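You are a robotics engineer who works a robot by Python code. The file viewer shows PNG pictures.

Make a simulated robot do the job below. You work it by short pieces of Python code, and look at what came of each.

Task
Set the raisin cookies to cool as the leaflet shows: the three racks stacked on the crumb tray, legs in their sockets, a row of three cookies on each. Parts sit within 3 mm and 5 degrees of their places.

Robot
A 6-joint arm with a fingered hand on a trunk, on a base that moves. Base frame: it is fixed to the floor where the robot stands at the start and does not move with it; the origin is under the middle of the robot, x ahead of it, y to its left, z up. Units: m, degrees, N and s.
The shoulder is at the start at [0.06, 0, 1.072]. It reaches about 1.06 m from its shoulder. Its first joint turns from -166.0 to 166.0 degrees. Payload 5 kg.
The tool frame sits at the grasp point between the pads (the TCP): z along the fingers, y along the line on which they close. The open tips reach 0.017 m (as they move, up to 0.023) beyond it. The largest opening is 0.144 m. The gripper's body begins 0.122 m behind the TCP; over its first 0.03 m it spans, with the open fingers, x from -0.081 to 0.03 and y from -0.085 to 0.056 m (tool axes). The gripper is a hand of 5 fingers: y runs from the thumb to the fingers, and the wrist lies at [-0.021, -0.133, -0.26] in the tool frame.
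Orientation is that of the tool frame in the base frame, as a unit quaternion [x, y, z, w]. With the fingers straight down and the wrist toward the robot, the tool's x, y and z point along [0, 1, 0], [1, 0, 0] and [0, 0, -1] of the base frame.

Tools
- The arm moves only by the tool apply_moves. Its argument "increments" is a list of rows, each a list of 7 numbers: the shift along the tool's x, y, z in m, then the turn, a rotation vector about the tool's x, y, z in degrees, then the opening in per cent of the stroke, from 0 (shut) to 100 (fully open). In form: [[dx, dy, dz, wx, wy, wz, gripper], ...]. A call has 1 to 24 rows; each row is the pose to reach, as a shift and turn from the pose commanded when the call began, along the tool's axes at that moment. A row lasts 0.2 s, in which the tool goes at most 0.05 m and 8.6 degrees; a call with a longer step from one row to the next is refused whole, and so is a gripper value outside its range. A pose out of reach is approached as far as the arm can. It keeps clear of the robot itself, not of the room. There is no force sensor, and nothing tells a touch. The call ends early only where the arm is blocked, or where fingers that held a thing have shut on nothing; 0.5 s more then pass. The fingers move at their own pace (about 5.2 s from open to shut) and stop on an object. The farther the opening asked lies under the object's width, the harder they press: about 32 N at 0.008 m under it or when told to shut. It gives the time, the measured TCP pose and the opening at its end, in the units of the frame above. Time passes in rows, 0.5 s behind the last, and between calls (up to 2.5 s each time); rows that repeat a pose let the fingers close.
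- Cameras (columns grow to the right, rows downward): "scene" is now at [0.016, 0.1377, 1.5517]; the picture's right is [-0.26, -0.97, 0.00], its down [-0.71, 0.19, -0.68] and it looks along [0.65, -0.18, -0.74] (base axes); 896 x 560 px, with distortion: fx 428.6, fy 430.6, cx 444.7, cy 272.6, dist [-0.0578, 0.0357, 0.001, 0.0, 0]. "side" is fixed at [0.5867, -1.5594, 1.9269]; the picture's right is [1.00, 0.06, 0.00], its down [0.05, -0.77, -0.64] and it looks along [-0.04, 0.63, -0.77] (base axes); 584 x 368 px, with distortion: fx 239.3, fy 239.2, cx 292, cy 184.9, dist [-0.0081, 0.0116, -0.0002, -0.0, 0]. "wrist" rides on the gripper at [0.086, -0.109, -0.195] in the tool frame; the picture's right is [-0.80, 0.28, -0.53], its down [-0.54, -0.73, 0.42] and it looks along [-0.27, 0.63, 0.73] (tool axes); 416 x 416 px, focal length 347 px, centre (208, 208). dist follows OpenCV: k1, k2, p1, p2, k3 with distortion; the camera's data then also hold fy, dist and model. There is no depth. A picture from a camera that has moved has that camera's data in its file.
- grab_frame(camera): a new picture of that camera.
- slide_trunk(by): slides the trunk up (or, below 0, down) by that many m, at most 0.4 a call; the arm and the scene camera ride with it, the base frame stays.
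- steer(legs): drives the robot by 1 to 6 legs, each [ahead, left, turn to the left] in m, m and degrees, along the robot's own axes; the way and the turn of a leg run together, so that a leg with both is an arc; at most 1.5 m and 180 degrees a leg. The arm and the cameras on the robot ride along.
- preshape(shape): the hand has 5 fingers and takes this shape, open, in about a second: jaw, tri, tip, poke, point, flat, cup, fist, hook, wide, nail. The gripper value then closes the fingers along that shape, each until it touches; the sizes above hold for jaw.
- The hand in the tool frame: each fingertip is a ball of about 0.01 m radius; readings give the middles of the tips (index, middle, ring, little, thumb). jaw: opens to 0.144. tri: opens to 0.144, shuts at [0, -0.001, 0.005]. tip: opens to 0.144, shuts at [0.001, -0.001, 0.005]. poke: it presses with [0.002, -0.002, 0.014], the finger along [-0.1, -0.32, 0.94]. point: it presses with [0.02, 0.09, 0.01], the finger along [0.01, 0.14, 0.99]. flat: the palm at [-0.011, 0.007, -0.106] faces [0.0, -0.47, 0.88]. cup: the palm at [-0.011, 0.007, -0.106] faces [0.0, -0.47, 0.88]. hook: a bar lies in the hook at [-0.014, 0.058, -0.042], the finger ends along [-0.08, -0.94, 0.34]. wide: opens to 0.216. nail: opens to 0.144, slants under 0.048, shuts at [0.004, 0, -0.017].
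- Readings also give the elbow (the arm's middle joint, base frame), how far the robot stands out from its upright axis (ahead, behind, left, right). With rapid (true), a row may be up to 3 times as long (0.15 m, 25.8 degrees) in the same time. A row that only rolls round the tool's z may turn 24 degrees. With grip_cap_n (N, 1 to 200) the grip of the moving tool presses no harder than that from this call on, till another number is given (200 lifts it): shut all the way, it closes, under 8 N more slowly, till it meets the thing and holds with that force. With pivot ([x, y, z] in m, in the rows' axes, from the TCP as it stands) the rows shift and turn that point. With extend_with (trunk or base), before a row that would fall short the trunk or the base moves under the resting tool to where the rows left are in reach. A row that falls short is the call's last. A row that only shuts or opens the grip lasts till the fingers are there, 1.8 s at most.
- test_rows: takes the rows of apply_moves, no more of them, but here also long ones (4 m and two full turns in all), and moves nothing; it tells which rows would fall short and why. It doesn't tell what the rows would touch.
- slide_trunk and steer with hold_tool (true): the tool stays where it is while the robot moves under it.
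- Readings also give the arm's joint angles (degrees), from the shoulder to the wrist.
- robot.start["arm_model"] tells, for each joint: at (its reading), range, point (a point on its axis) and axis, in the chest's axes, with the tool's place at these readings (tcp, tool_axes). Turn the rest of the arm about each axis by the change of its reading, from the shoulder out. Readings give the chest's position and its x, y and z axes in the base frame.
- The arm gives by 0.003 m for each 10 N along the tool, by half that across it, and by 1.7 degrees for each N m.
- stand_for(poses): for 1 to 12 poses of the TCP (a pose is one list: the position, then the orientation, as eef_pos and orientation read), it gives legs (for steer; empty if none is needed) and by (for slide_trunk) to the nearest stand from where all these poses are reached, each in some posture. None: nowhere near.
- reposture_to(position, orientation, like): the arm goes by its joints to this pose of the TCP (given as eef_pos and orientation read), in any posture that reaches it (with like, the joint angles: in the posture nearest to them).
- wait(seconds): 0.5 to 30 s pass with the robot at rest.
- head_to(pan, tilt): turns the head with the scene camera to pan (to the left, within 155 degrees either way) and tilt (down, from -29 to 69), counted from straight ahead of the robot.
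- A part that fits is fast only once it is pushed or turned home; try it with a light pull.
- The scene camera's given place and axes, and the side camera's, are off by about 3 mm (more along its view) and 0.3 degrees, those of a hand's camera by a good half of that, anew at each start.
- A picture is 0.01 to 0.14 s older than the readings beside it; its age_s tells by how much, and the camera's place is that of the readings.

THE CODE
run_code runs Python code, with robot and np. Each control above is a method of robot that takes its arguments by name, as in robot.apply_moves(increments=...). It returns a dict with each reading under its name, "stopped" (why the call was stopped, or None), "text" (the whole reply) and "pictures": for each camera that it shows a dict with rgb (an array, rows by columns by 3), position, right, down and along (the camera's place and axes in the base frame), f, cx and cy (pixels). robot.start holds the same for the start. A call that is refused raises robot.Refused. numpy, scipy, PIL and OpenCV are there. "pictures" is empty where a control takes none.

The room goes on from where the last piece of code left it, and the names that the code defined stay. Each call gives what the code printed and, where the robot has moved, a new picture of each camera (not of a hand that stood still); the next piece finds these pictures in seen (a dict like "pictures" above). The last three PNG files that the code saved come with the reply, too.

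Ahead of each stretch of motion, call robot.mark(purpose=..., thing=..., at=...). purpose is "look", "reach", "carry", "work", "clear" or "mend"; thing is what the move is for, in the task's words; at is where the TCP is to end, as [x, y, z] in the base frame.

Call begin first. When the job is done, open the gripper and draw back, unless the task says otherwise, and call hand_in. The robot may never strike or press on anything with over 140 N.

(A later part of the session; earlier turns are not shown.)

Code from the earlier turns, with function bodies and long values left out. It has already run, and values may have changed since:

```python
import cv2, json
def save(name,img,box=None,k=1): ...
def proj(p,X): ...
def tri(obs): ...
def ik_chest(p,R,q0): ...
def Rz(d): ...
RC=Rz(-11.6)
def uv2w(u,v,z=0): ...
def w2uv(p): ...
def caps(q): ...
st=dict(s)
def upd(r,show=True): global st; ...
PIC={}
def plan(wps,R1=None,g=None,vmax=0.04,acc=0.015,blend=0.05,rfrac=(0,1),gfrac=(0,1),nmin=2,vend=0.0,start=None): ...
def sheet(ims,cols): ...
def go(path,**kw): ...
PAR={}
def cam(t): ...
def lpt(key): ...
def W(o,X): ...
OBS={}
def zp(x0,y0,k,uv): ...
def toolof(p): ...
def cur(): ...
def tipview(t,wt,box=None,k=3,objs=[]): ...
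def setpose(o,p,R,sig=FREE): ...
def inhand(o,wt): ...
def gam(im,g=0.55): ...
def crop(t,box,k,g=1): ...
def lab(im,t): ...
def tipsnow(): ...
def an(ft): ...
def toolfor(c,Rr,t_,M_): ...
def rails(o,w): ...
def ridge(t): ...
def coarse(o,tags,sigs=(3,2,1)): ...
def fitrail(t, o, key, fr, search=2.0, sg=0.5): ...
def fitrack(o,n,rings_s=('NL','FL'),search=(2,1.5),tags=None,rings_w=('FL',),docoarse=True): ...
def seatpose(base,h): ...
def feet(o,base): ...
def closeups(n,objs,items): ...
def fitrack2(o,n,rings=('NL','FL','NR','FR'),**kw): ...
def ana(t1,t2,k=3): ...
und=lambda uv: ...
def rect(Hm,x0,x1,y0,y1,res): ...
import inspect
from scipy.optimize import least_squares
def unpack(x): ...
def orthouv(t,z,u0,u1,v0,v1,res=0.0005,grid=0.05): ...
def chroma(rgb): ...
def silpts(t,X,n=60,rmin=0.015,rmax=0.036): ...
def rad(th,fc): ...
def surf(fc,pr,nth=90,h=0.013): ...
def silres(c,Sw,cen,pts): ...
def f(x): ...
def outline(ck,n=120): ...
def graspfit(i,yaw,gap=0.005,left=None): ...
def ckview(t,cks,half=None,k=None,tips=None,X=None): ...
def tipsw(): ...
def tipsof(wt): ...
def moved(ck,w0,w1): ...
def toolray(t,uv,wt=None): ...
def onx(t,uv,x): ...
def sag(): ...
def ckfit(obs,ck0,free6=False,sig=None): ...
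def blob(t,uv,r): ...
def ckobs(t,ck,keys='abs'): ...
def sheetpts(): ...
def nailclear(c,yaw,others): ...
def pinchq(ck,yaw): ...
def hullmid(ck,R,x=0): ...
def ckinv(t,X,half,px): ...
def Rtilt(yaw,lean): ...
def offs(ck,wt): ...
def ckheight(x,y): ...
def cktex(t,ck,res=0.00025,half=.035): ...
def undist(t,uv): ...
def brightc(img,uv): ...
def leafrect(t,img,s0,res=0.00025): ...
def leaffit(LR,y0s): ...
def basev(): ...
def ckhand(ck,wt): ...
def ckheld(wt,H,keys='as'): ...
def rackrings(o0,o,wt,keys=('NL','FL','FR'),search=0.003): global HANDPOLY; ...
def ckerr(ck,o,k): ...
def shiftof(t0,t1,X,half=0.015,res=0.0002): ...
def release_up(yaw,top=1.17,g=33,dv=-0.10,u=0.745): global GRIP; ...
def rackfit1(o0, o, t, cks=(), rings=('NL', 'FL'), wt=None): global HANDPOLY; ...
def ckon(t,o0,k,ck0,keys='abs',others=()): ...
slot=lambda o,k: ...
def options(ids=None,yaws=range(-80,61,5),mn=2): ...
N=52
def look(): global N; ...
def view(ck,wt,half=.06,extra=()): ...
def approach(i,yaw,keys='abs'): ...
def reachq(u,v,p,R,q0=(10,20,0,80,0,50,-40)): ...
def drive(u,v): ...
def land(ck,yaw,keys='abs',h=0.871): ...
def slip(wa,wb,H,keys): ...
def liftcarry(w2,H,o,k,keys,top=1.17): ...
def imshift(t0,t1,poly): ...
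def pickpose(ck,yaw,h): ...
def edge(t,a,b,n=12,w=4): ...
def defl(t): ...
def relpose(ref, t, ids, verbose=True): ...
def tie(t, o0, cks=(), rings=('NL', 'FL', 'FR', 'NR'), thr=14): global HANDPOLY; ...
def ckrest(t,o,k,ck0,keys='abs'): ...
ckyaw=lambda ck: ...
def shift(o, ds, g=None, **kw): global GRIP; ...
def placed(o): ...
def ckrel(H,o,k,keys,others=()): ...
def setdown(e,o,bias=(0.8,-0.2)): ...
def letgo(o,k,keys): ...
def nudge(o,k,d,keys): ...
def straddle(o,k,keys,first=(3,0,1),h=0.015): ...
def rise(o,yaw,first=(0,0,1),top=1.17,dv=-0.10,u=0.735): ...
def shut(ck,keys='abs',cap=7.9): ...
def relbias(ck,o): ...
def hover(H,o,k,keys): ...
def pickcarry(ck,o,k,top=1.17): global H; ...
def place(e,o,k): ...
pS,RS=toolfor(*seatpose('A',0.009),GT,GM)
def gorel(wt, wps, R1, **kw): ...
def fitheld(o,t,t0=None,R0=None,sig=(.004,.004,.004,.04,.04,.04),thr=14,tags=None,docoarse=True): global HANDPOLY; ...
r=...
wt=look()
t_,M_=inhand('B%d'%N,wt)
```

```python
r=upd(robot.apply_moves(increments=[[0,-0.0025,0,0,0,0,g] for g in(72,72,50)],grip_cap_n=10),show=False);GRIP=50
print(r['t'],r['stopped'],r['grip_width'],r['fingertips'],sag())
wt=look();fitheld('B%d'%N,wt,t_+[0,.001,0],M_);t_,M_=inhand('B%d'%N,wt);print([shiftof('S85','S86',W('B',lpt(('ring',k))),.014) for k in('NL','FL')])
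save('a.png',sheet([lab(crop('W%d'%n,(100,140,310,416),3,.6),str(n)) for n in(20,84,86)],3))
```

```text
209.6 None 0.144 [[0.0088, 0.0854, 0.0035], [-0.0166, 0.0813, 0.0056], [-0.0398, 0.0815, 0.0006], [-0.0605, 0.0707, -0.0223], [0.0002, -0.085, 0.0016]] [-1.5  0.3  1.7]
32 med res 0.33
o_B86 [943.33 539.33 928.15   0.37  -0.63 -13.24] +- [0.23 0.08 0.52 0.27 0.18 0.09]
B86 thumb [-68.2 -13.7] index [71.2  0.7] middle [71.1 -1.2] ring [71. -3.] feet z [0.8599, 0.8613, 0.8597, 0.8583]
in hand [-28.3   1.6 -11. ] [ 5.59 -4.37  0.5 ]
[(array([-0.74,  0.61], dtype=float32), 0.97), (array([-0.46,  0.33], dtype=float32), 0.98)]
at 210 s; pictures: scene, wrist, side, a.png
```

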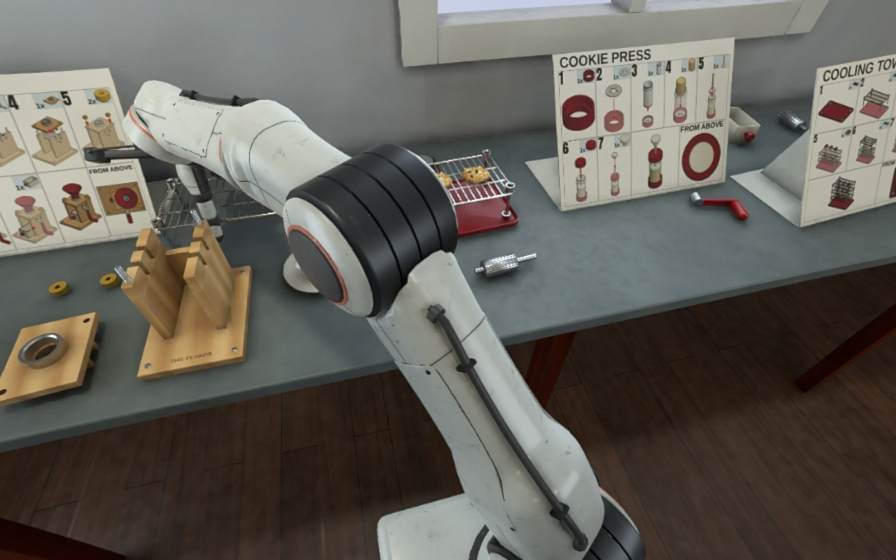

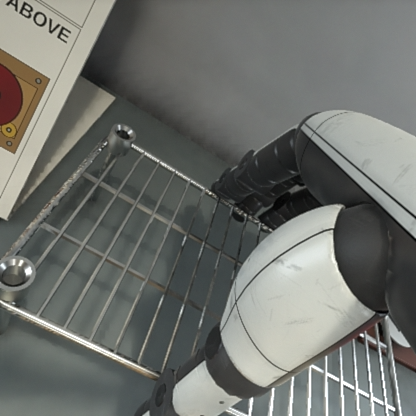

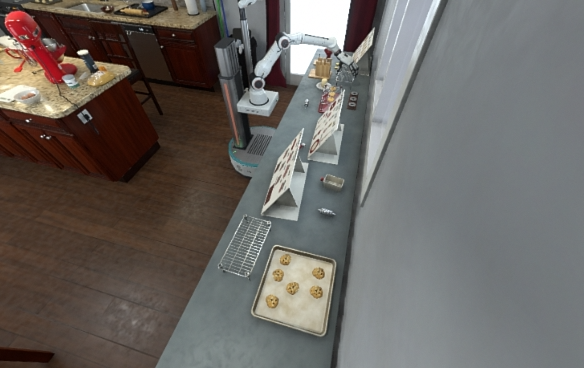

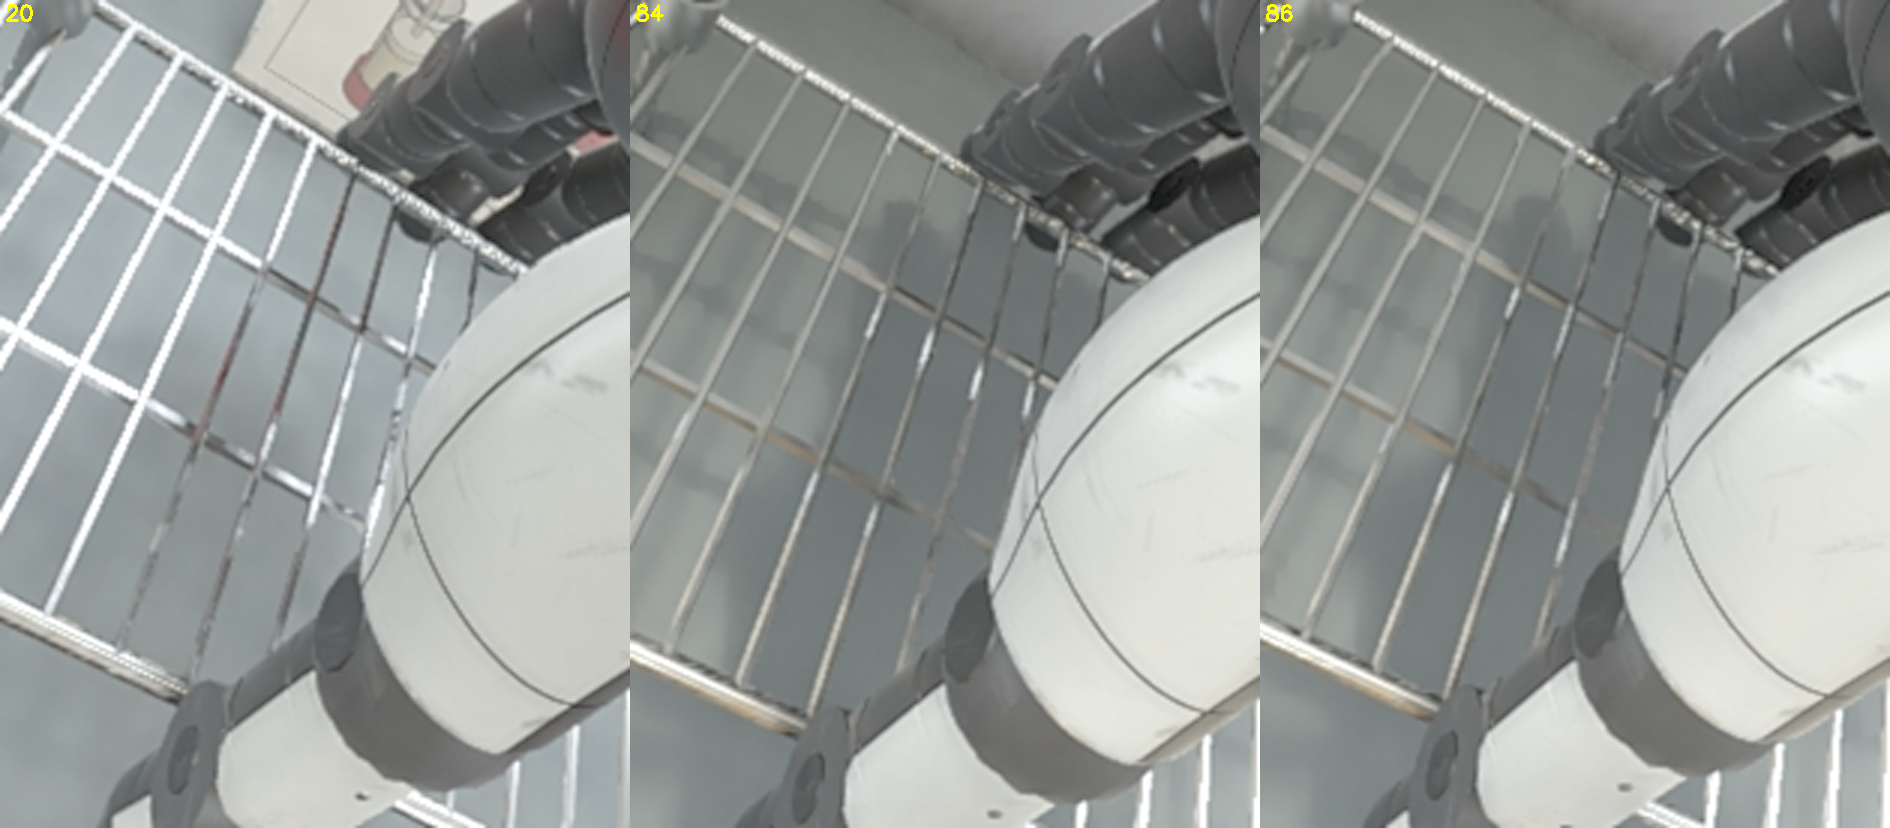

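```python
robot.mark(purpose='carry',thing='second rack',at=pS.tolist())
p,R=cur();r=go(plan([p+[0,0,.03]],R,vmax=.01,acc=.005));print(r['fingertips'])
wt=look();fitheld('B%d'%N,wt,t_+[0,0,.003],M_);t_,M_=inhand('B%d'%N,wt)
save('a.png',tipview(wt,wt,None,3,['B%d'%N]))
```

```text
STOPPED t: 211.5
eef_pos: [0.9493, 0.5692, 0.9482]
orientation: [0.78, 0.623, 0.064, 0.016]
grip_width: 0.1335
shape: wide
fingertips: [[0.0083, 0.0725, 0.0069], [-0.0161, 0.0751, 0.0059], [-0.0397, 0.0788, 0.0002], [-0.0607, 0.0725, -0.0228], [0.0003, -0.07, 0.0059]]
joint angles: [-32.8, 33.4, 0.0, 66.7, -42.1, 51.4, 36.6]
elbow: [0.3993, 0.4117, 1.2276]
joints allow a turn about the tool's z of: [40.0, -90.0]
trunk travel left (down, up): [-0.361, 0.229]
robot x, y, heading: [0.1274, 0.3392, -11.3]
stands out: [0.858, 0.319, 0.477, 0.319]
chest position: [0.1331, 0.3398, 0.9512]
chest axes: [[0.9809, -0.1946, -0.0014], [0.1946, 0.9809, -0.0015], [0.0016, 0.0012, 1.0]]
head pan, tilt: [-14.9, 47.4]
stopped in row 6: the held thing left the tool; the commanded pose is now the measured one
t 211.5 rows 6 pos [0.9493, 0.5692, 0.9482] err mm [-0.2  0.5 -1.1] rot err [-0.05  0.19  0.04] w 0.1335 q [-32.8, 33.4, 0.0, 66.7, -42.1, 51.4, 36.6] chest [0.1331, 0.3398, 0.9512]
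[[0.0083, 0.0725, 0.0069], [-0.0161, 0.0751, 0.0059], [-0.0397, 0.0788, 0.0002], [-0.0607, 0.0725, -0.0228], [0.0003, -0.07, 0.0059]]
40 med res 0.4
o_B87 [957.93 535.72 928.54   0.28  -0.95 -14.57] +- [0.24 0.09 0.46 0.21 0.18 0.08]
B87 thumb [-55.2  17.1] index [84.6 30.3] middle [83.9 28.3] ring [83.2 26.5] feet z [0.8598, 0.8618, 0.8606, 0.8586]
in hand [-31.5  13.8  18.8] [ 5.03 -4.45  1.85]
at 213 s; pictures: scene, wrist, side, a.png
```

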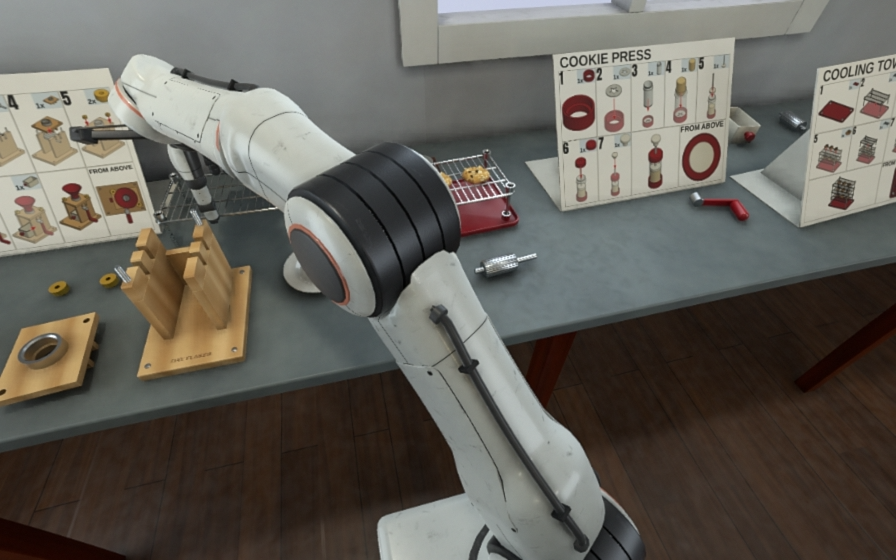

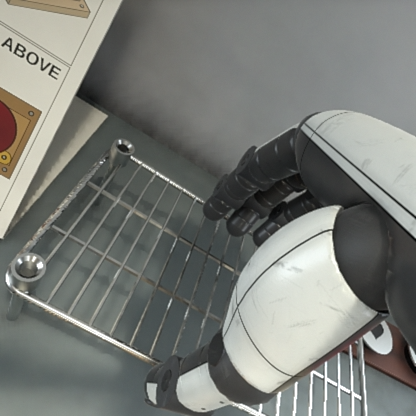

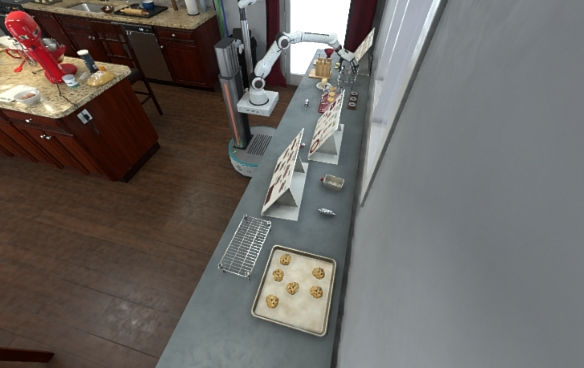

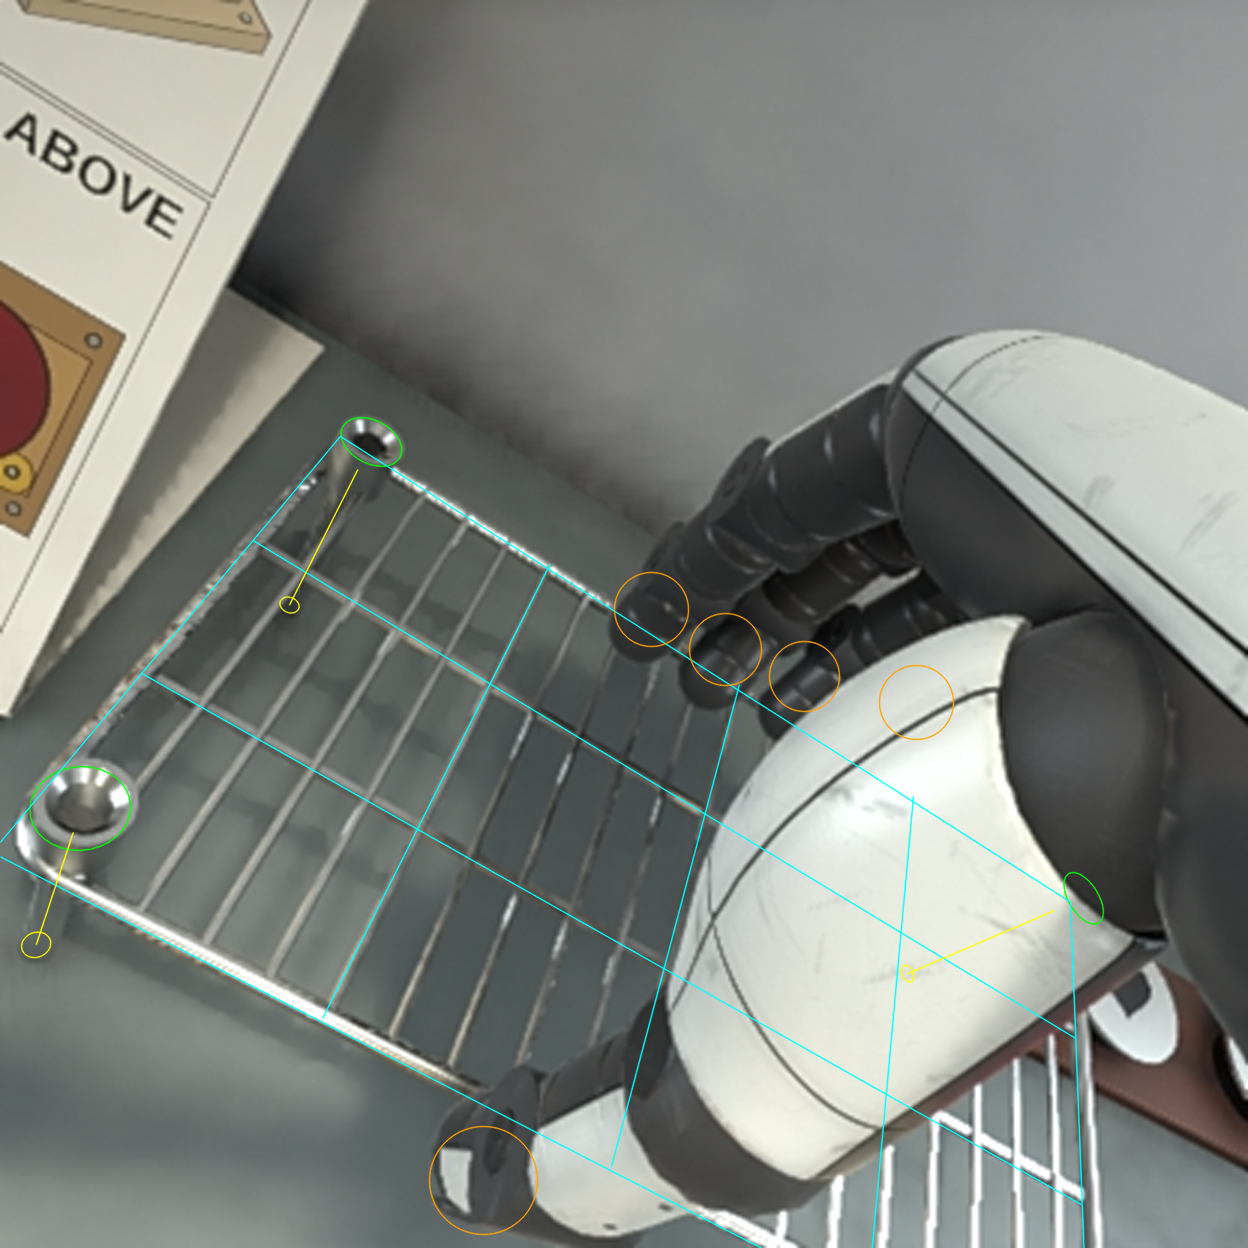

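```python
am=robot.start['arm_model'];print(am)
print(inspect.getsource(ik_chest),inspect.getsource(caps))
print(tipsnow().round(3))
```

```text
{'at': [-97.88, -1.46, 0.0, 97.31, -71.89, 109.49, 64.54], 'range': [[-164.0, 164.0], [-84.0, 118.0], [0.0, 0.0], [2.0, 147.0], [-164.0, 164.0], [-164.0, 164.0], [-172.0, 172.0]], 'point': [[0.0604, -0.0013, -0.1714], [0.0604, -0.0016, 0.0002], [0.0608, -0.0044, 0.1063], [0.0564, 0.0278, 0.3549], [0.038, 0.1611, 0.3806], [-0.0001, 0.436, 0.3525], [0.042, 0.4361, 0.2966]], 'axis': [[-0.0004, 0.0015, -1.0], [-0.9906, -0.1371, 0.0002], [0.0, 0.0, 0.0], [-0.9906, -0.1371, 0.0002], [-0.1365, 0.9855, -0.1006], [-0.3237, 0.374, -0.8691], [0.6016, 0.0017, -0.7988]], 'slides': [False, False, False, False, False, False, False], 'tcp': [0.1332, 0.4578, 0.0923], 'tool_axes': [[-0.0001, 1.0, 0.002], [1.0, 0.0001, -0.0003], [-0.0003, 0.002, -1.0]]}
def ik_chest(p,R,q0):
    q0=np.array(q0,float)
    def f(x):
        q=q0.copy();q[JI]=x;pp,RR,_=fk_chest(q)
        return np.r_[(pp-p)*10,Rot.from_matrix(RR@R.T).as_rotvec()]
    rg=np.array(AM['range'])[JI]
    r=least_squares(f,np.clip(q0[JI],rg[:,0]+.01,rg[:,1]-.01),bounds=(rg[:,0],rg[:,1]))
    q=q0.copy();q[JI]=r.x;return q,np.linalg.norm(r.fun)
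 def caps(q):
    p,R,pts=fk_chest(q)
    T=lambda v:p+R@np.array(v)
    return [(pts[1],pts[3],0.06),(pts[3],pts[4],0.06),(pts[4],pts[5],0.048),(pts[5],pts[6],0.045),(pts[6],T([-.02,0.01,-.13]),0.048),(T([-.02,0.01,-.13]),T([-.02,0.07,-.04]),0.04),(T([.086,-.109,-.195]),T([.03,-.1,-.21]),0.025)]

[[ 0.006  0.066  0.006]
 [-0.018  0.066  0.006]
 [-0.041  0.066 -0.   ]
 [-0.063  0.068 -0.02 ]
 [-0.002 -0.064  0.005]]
at 213 s; pictures: scene, wrist, side
```

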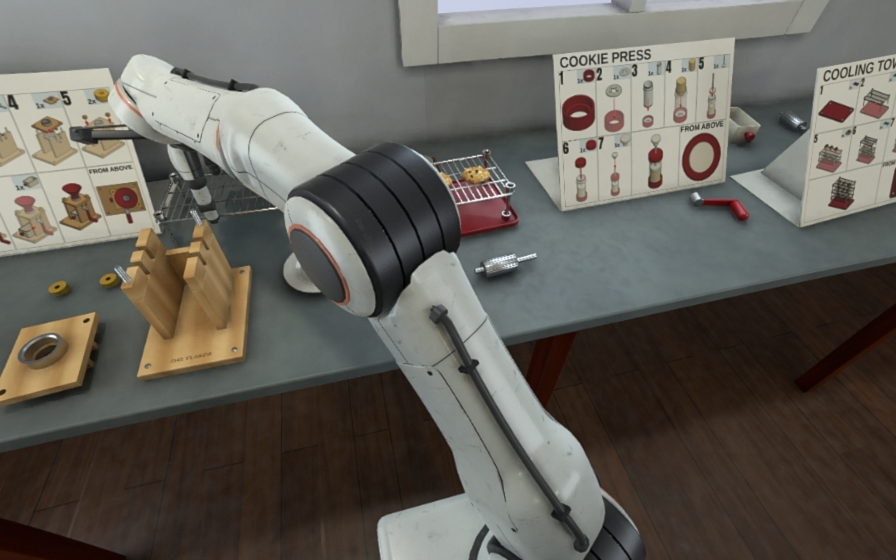

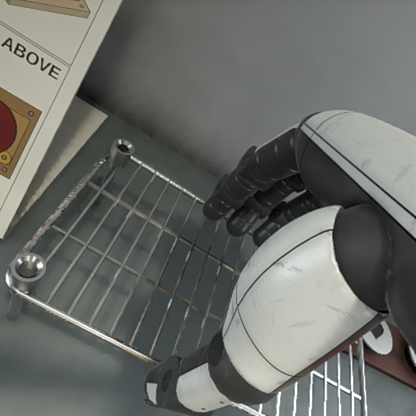

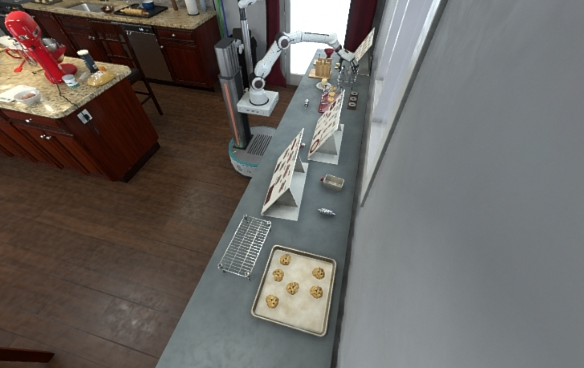

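```python
def toolortho(t,wt,x,y0=-.11,y1=.12,z0=-.2,z1=.03,res=.0004):
    p,R=toolof(PIC[wt]);Y,Z=np.meshgrid(np.arange(y0,y1,res),np.arange(z0,z1,res));uv=proj(cam(t),np.stack([Y*0+x,Y,Z],-1).reshape(-1,3)@R.T+p).astype(np.float32)
    im=gam(cv2.remap(PIC[t]['rgb'],uv[:,0].reshape(Y.shape),uv[:,1].reshape(Y.shape),cv2.INTER_CUBIC),.55).copy();ov=im.copy()
    for y in np.arange(-.1,.12,.02): c=int((y-y0)/res);cv2.line(ov,(c,0),(c,9999),(0,255,255),1);[cv2.putText(m,'%d'%round(y*1000),(c+1,im.shape[0]-4),0,.4,(255,255,0),1) for m in(im,ov)]
    for z in np.arange(-.18,.03,.02): c=int((z-z0)/res);cv2.line(ov,(0,c),(9999,c),(0,255,255),1);[cv2.putText(m,'%d'%round(z*1000),(1,c-2),0,.4,(255,255,0),1) for m in(im,ov)]
    return lab(cv2.addWeighted(im,.8,ov,.2,0),'%s x=%d'%(t,x*1000))
save('a.png',sheet([toolortho('S19','W19',.02),toolortho('W19','W19',.02),toolortho('S22','W22',.02),toolortho('W22','W22',.02),toolortho('W33','W33',.023),toolortho('W30','W30',.024)],3))
save('b.png',sheet([toolortho('D29','W29',-.02,y0=-.2,z0=-.3,res=.0005),toolortho('D28','W28',-.06,y0=-.2,z0=-.3,res=.0005),toolortho('S53','W53',.015,y0=-.2,z0=-.3,res=.0005)],3))
```

```text
at 213 s; pictures: a.png, b.png
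```

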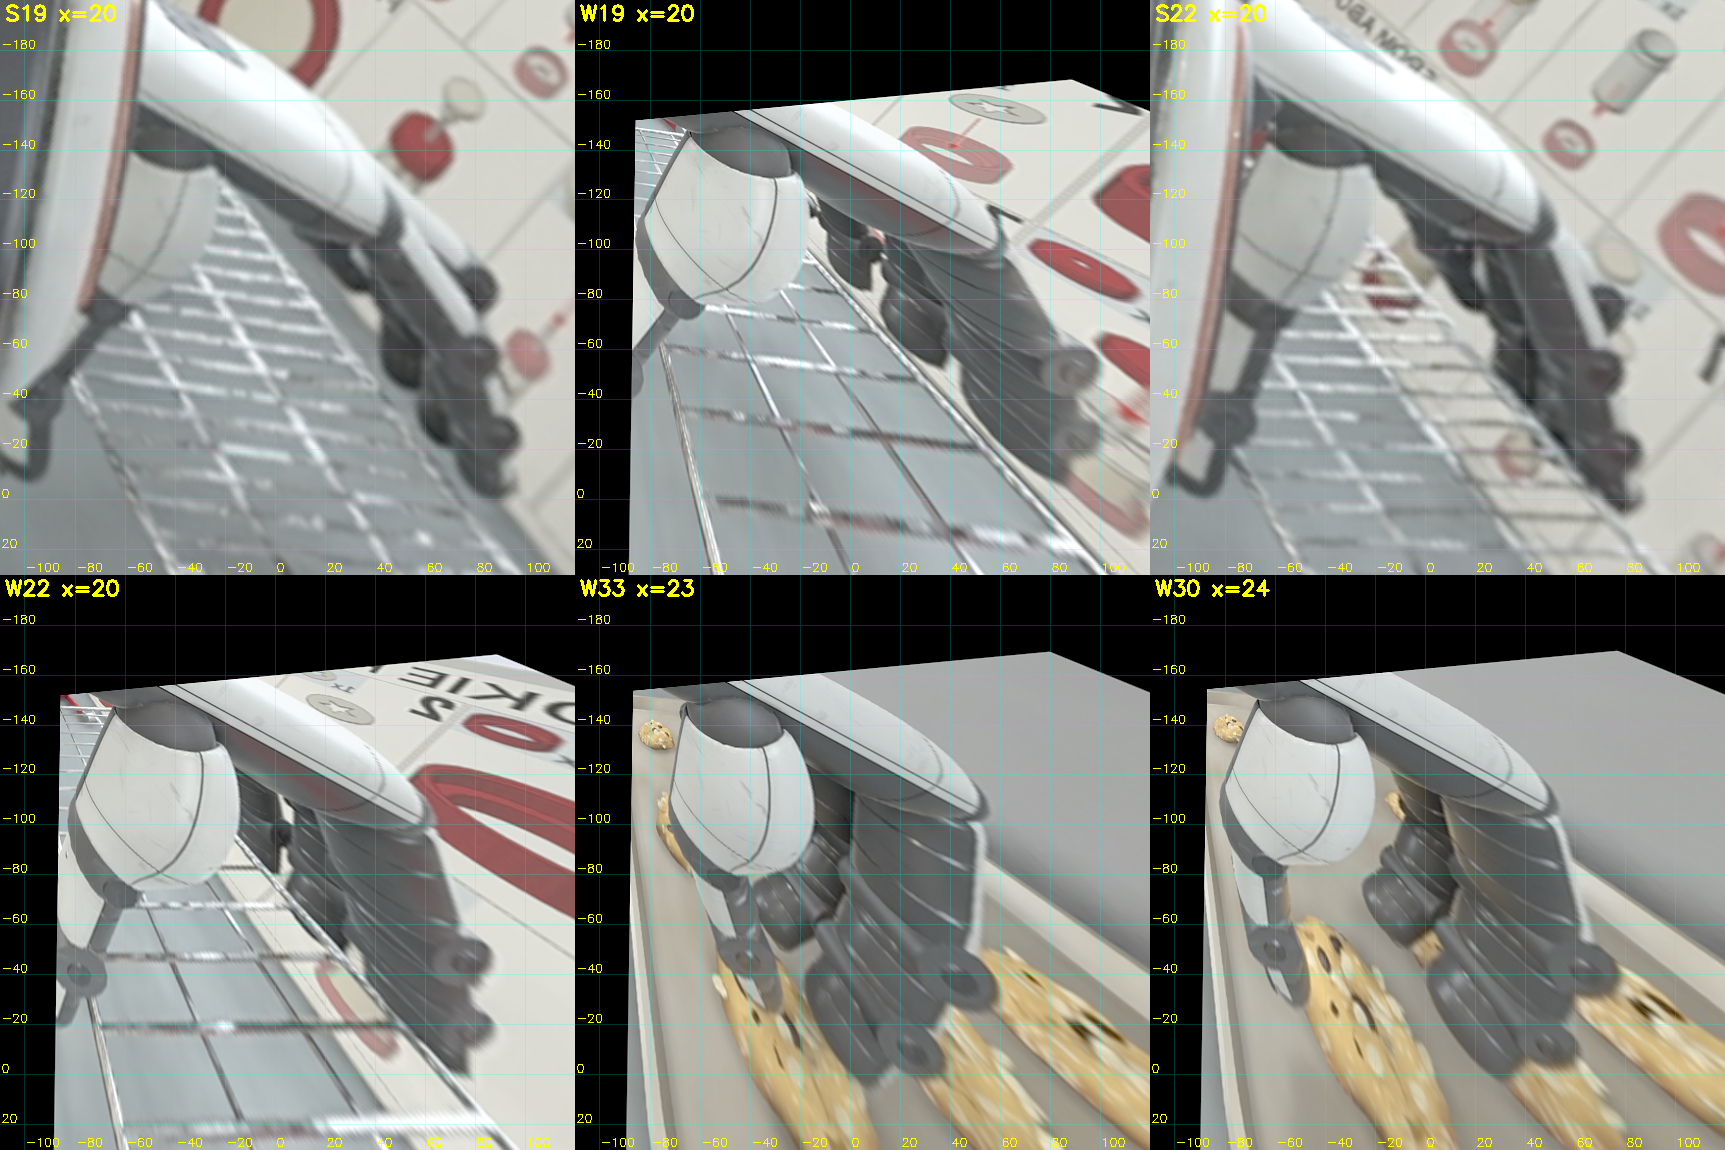

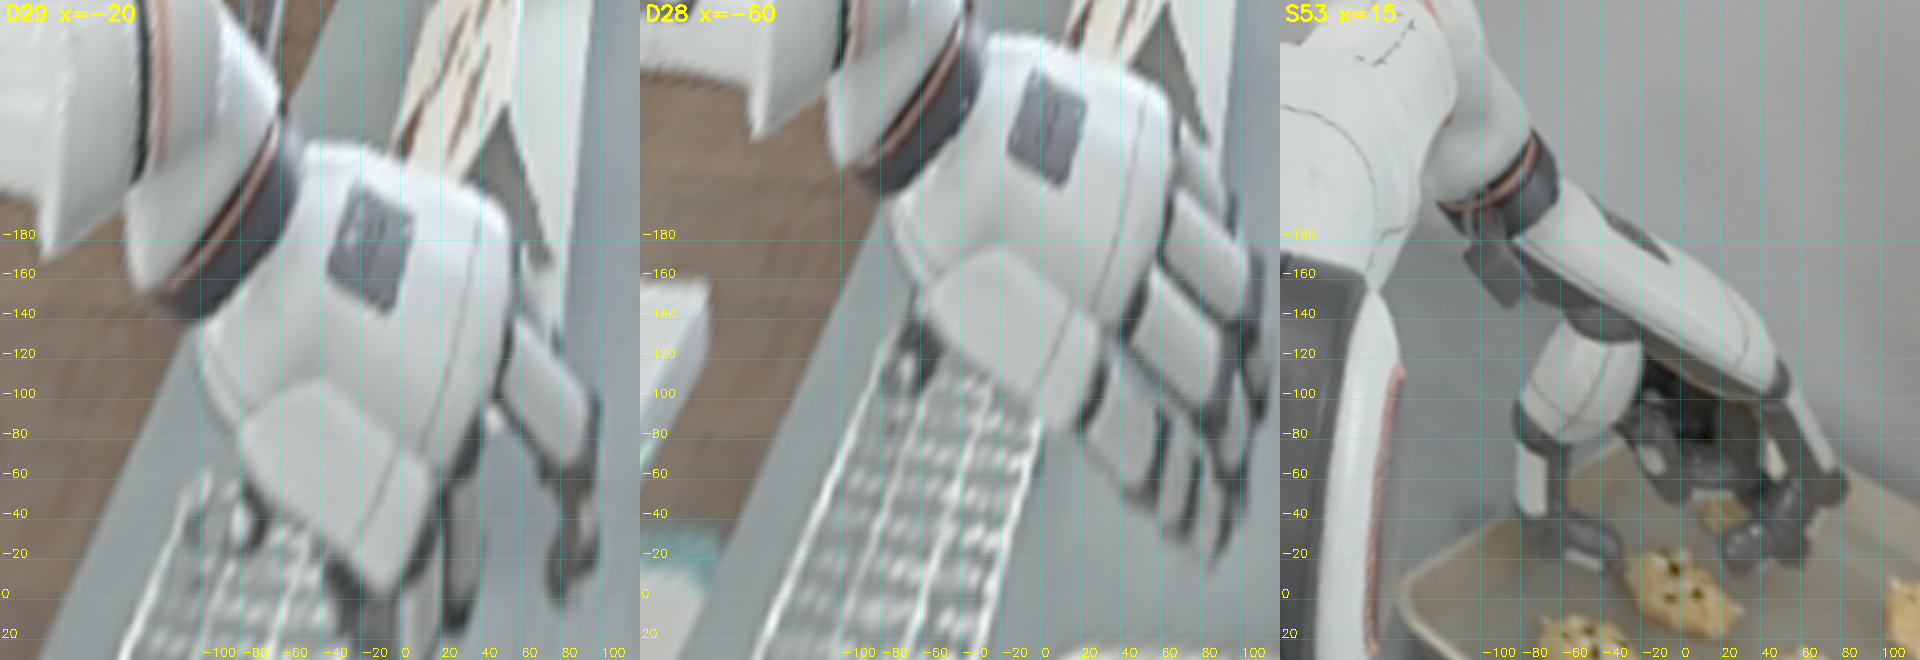

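```python
setpose('B',np.r_[PAR['o_B87'][:2]+[-.001,0],.9297],Rz(-14.3));print(w2uv(PAR['o_B'][:3]))
a=[lab(orthouv(t,0.863,0.55,1.06,0.38,0.95,0.001),t) for t in['S52','S81','W52','W49','W82','W48']]
save('a.png',sheet(a,3))
for nm,a,b in[('dough top',(868,458),(1070,470))]:
    X,e=tri([(cam('S52'),zp(260,130,5,a)),(cam('S81'),zp(100,150,5,b))]);print(nm,w2uv(X).round(3),e)
```

```text
[0.8297 0.7172 0.9297]
dough top [0.657 0.576 0.916] [0.0013, 0.0013]
at 213 s; pictures: a.png
```

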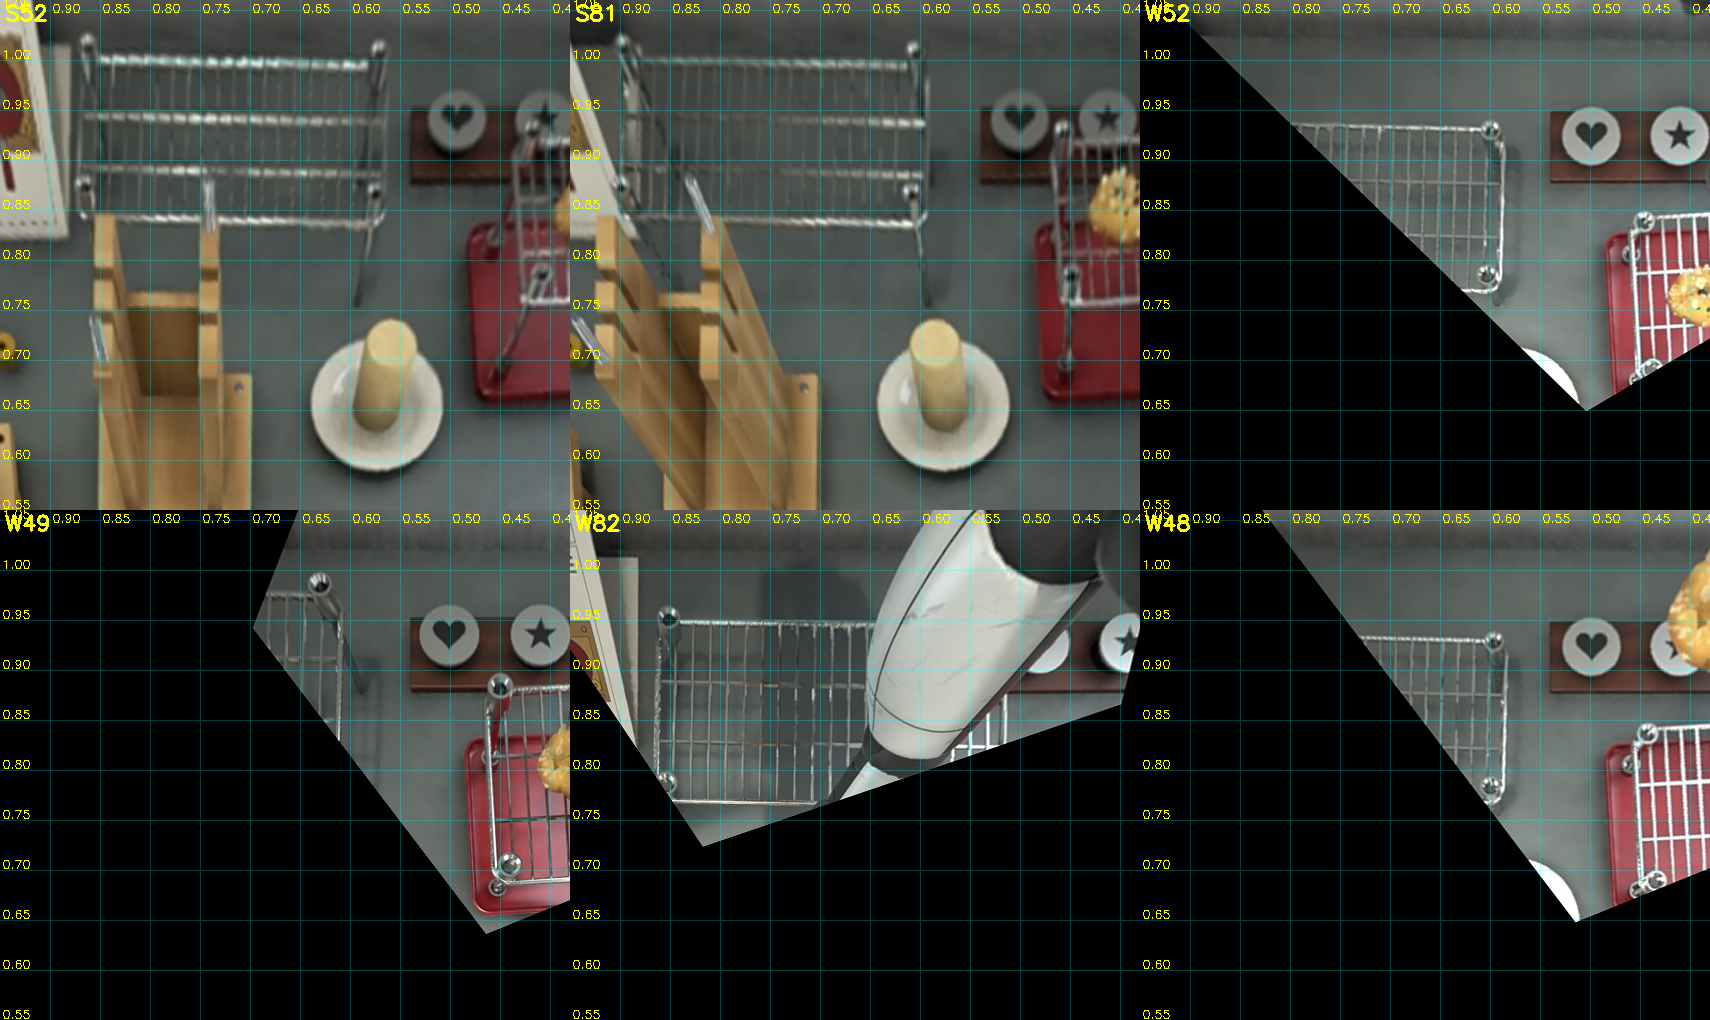

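```python
def Rwait(Rr,th):
    t=np.radians(th);return Rr@np.array([[0,-np.sin(t),np.cos(t)],[-1,0,0],[0,-np.cos(t),-np.sin(t)]])
def waitpose(c,Rr,X,Z,th,w=0.0):
    # X,Z: where the line of the index and middle tips is in the rack's frame
    R=Rwait(Rr,th);return np.array(c)+Rr@[X,-0.0235,Z]-R@[0,0.010+w/2,0.006],R
def finger(x0,x1,M,T,L):
    M,T=np.array(M),np.array(T)
    def ch(a):
        an=np.cumsum([a[0],-a[1],-0.15*a[1]]);return M+np.cumsum(np.array(L)[:,None]*np.c_[np.sin(an),np.cos(an)],0)
    a=least_squares(lambda a:ch(a)[-1]-T,[0,.6],bounds=([-2,0],[2,2])).x;P=np.vstack([M,ch(a)]);return np.c_[np.linspace(x0,x1,4),P]
def handsph(w):
    h=w/2;S=[]
    for P in[finger(.015,.009,(.042,-.105),(.010+h,.006),(.065,.033,.023)),finger(-.013,-.016,(.046,-.103),(.010+h,.006),(.066,.034,.024)),finger(-.04,-.039,(.039,-.106),(.011+h,0),(.062,.032,.023)),finger(-.066,-.06,(.028,-.110),(.014+h*.9,-.018),(.05,.026,.021))]:
        for a,b,r0,r1 in zip(P[:-1],P[1:],(.014,.012,.011),(.012,.011,.009)): S.append(np.linspace(np.r_[a,r0],np.r_[b,r1],10))
    nf=sum(map(len,S))
    T=np.array([[0,-.011-h,.004,.0105],[0,-.029-h*.85,-.023,.0125],[-.003,-.045-h*.5,-.065,.014],[0,-.047-h*.2,-.10,.026],[0,-.045,-.135,.02]])
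    S+=[np.linspace(a,b,8) for a,b in zip(T[:-1],T[1:])]
    for x in np.linspace(-.064,.014,7): S.append(np.linspace([x,.036,-.115,.02],[x*.7-.006,-.06,-.165,.022],8))
    S+=[np.linspace([-.021,-.075,-.18,.042],[-.021,-.133,-.26,.05],5),np.linspace([.086,-.109,-.195,.025],[.02,-.1,-.2,.015],4)]
    return np.vstack(S),nf
print((finger(-.013,-.016,(.046,-.103),(.010,.006),(.066,.034,.024))*1000).round(),(finger(.015,.009,(.042,-.105),(.010,.006),(.065,.033,.023))*1000).round())
def boxd(P,lo,hi): return np.linalg.norm(np.maximum(0,np.maximum(np.array(lo)-P,P-np.array(hi))),axis=1)
def scoopclear(c,Rr,p,R,w):
    S,nf=handsph(w);P=S[:,:3]@R.T+p;r=S[:,3];U=P@RC;L=(P-c)@Rr
    grid=np.minimum(boxd(L,[-.07,-.136,-.001],[.07,.136,.001]),np.minimum(np.hypot(L[:,0]+.0704,L[:,2]+.002)-.002,np.hypot(abs(L[:,0])-.0235,L[:,2]+.002)-.0012))-r
    dough=np.hypot(np.maximum(0,np.hypot(U[:,0]-.652,U[:,1]-.575)-.024),np.maximum(0,U[:,2]-.925))-r;plate=np.hypot(np.maximum(0,np.hypot(U[:,0]-.648,U[:,1]-.575)-.066),np.maximum(0,U[:,2]-.878))-r
    stand=np.minimum(boxd(U,[.5,.726,.86],[.662,.83,1.0]),boxd(U,[.64,.728,.86],[.652,.738,1.032]))-r
    return dict(zip(['counter','fingers','thumb','dough','plate','stand'],np.round(np.array([(P[:,2]-r).min()-(c[2]-.0685),grid[:nf].min(),grid[nf:].min(),dough.min(),plate.min(),stand.min()])*1000).astype(int).tolist()))
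cB,RrB=uv2w(0.878,0.68,0.9297),Rz(-11.6+9)
SC=[(-.095,.04,38),(-.092,-.008,38),(-.078,-.018,34),(-.05,-.018,24),(-.025,-.017,16),(0,-.016,12),(.018,-.016,11)]
for X,Z,th in SC: print(X,Z,th,scoopclear(cB,RrB,*waitpose(cB,RrB,X,Z,th,.022),.022))
print('shut',scoopclear(cB,RrB,*waitpose(cB,RrB,.018,-.008,11),0))
cS,RrS=seatpose('A',0.009);q0=(0,10,0,90,0,40,140)
for u,v in[(.06,.55),(.06,.62),(0,.62),(0,.55)]:
    print(u,v,[reachq(u,v,*waitpose(cB,RrB,*s,.022),q0)[0].astype(int).tolist() for s in(SC[0],SC[-1])],[reachq(u,v,*waitpose(cS,RrS,X,-.008,11),q0)[0].astype(int).tolist() for X in(.018,-.09)])
```

```text
[[ -13.   46. -103.]
 [ -14.   49.  -37.]
 [ -15.   27.  -11.]
 [ -16.   10.    6.]] [[  15.   42. -105.]
 [  13.   42.  -40.]
 [  11.   24.  -12.]
 [   9.   10.    6.]]
-0.095 0.04 38 {'counter': 94, 'fingers': 37, 'thumb': 64, 'dough': 73, 'plate': 87, 'stand': 25}
-0.092 -0.008 38 {'counter': 46, 'fingers': 11, 'thumb': 16, 'dough': 42, 'plate': 48, 'stand': 20}
-0.078 -0.018 34 {'counter': 32, 'fingers': 7, 'thumb': 7, 'dough': 36, 'plate': 46, 'stand': 23}
-0.05 -0.018 24 {'counter': 22, 'fingers': -2, 'thumb': 11, 'dough': 40, 'plate': 49, 'stand': 35}
-0.025 -0.017 16 {'counter': 16, 'fingers': 1, 'thumb': 13, 'dough': 55, 'plate': 45, 'stand': 45}
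0 -0.016 12 {'counter': 13, 'fingers': 2, 'thumb': 15, 'dough': 75, 'plate': 56, 'stand': 55}
0.018 -0.016 11 {'counter': 12, 'fingers': -4, 'thumb': 12, 'dough': 90, 'plate': 69, 'stand': 58}
shut {'counter': 19, 'fingers': -4, 'thumb': 1, 'dough': 88, 'plate': 66, 'stand': 56}
0.06 0.55 [[-10, 18, 0, 80, -23, 79, 159], [-9, 22, 0, 94, -5, 25, 172]] [[29, 5, 0, 104, 22, 46, 115], [38, -9, 0, 118, 26, 51, 103]]
0.06 0.62 [[-3, 17, 0, 82, -21, 78, 151], [-3, 21, 0, 96, 5, 25, 158]] [[36, 10, 0, 96, 23, 52, 107], [45, -2, 0, 111, 27, 57, 94]]
0 0.62 [[-3, 28, 0, 66, -23, 84, 149], [-2, 30, 0, 82, 2, 30, 159]] [[33, 18, 0, 86, 20, 52, 113], [40, 5, 0, 103, 25, 54, 101]]
0 0.55 [[-9, 29, 0, 64, -25, 85, 155], [-9, 32, 0, 80, -8, 30, 172]] [[26, 13, 0, 93, 19, 46, 121], [33, -1, 0, 110, 24, 48, 109]]
at 213 s; pictures: none, as the robot has not moved
```

```python
import inspect
print(N, GRIP)
print(cur())
```

```text
87 50.0
(array([0.949 , 0.5684, 0.9483]), array([[ 0.2148,  0.9692,  0.1206],
       [ 0.9733, -0.2226,  0.0552],
       [ 0.0803,  0.1055, -0.9912]]))
at 213 s; pictures: none, as the robot has not moved
```

```python
wt=look();print(wt)
save('a.png',PIC['S%d'%N]['rgb'],k=1.5);save('b.png',PIC[wt]['rgb'],k=2)
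save('c.png',robot.grab_frame(camera='side')['pictures']['side']['rgb'],k=2)
```

```text
W88
at 213 s; pictures: a.png, b.png, c.png
```

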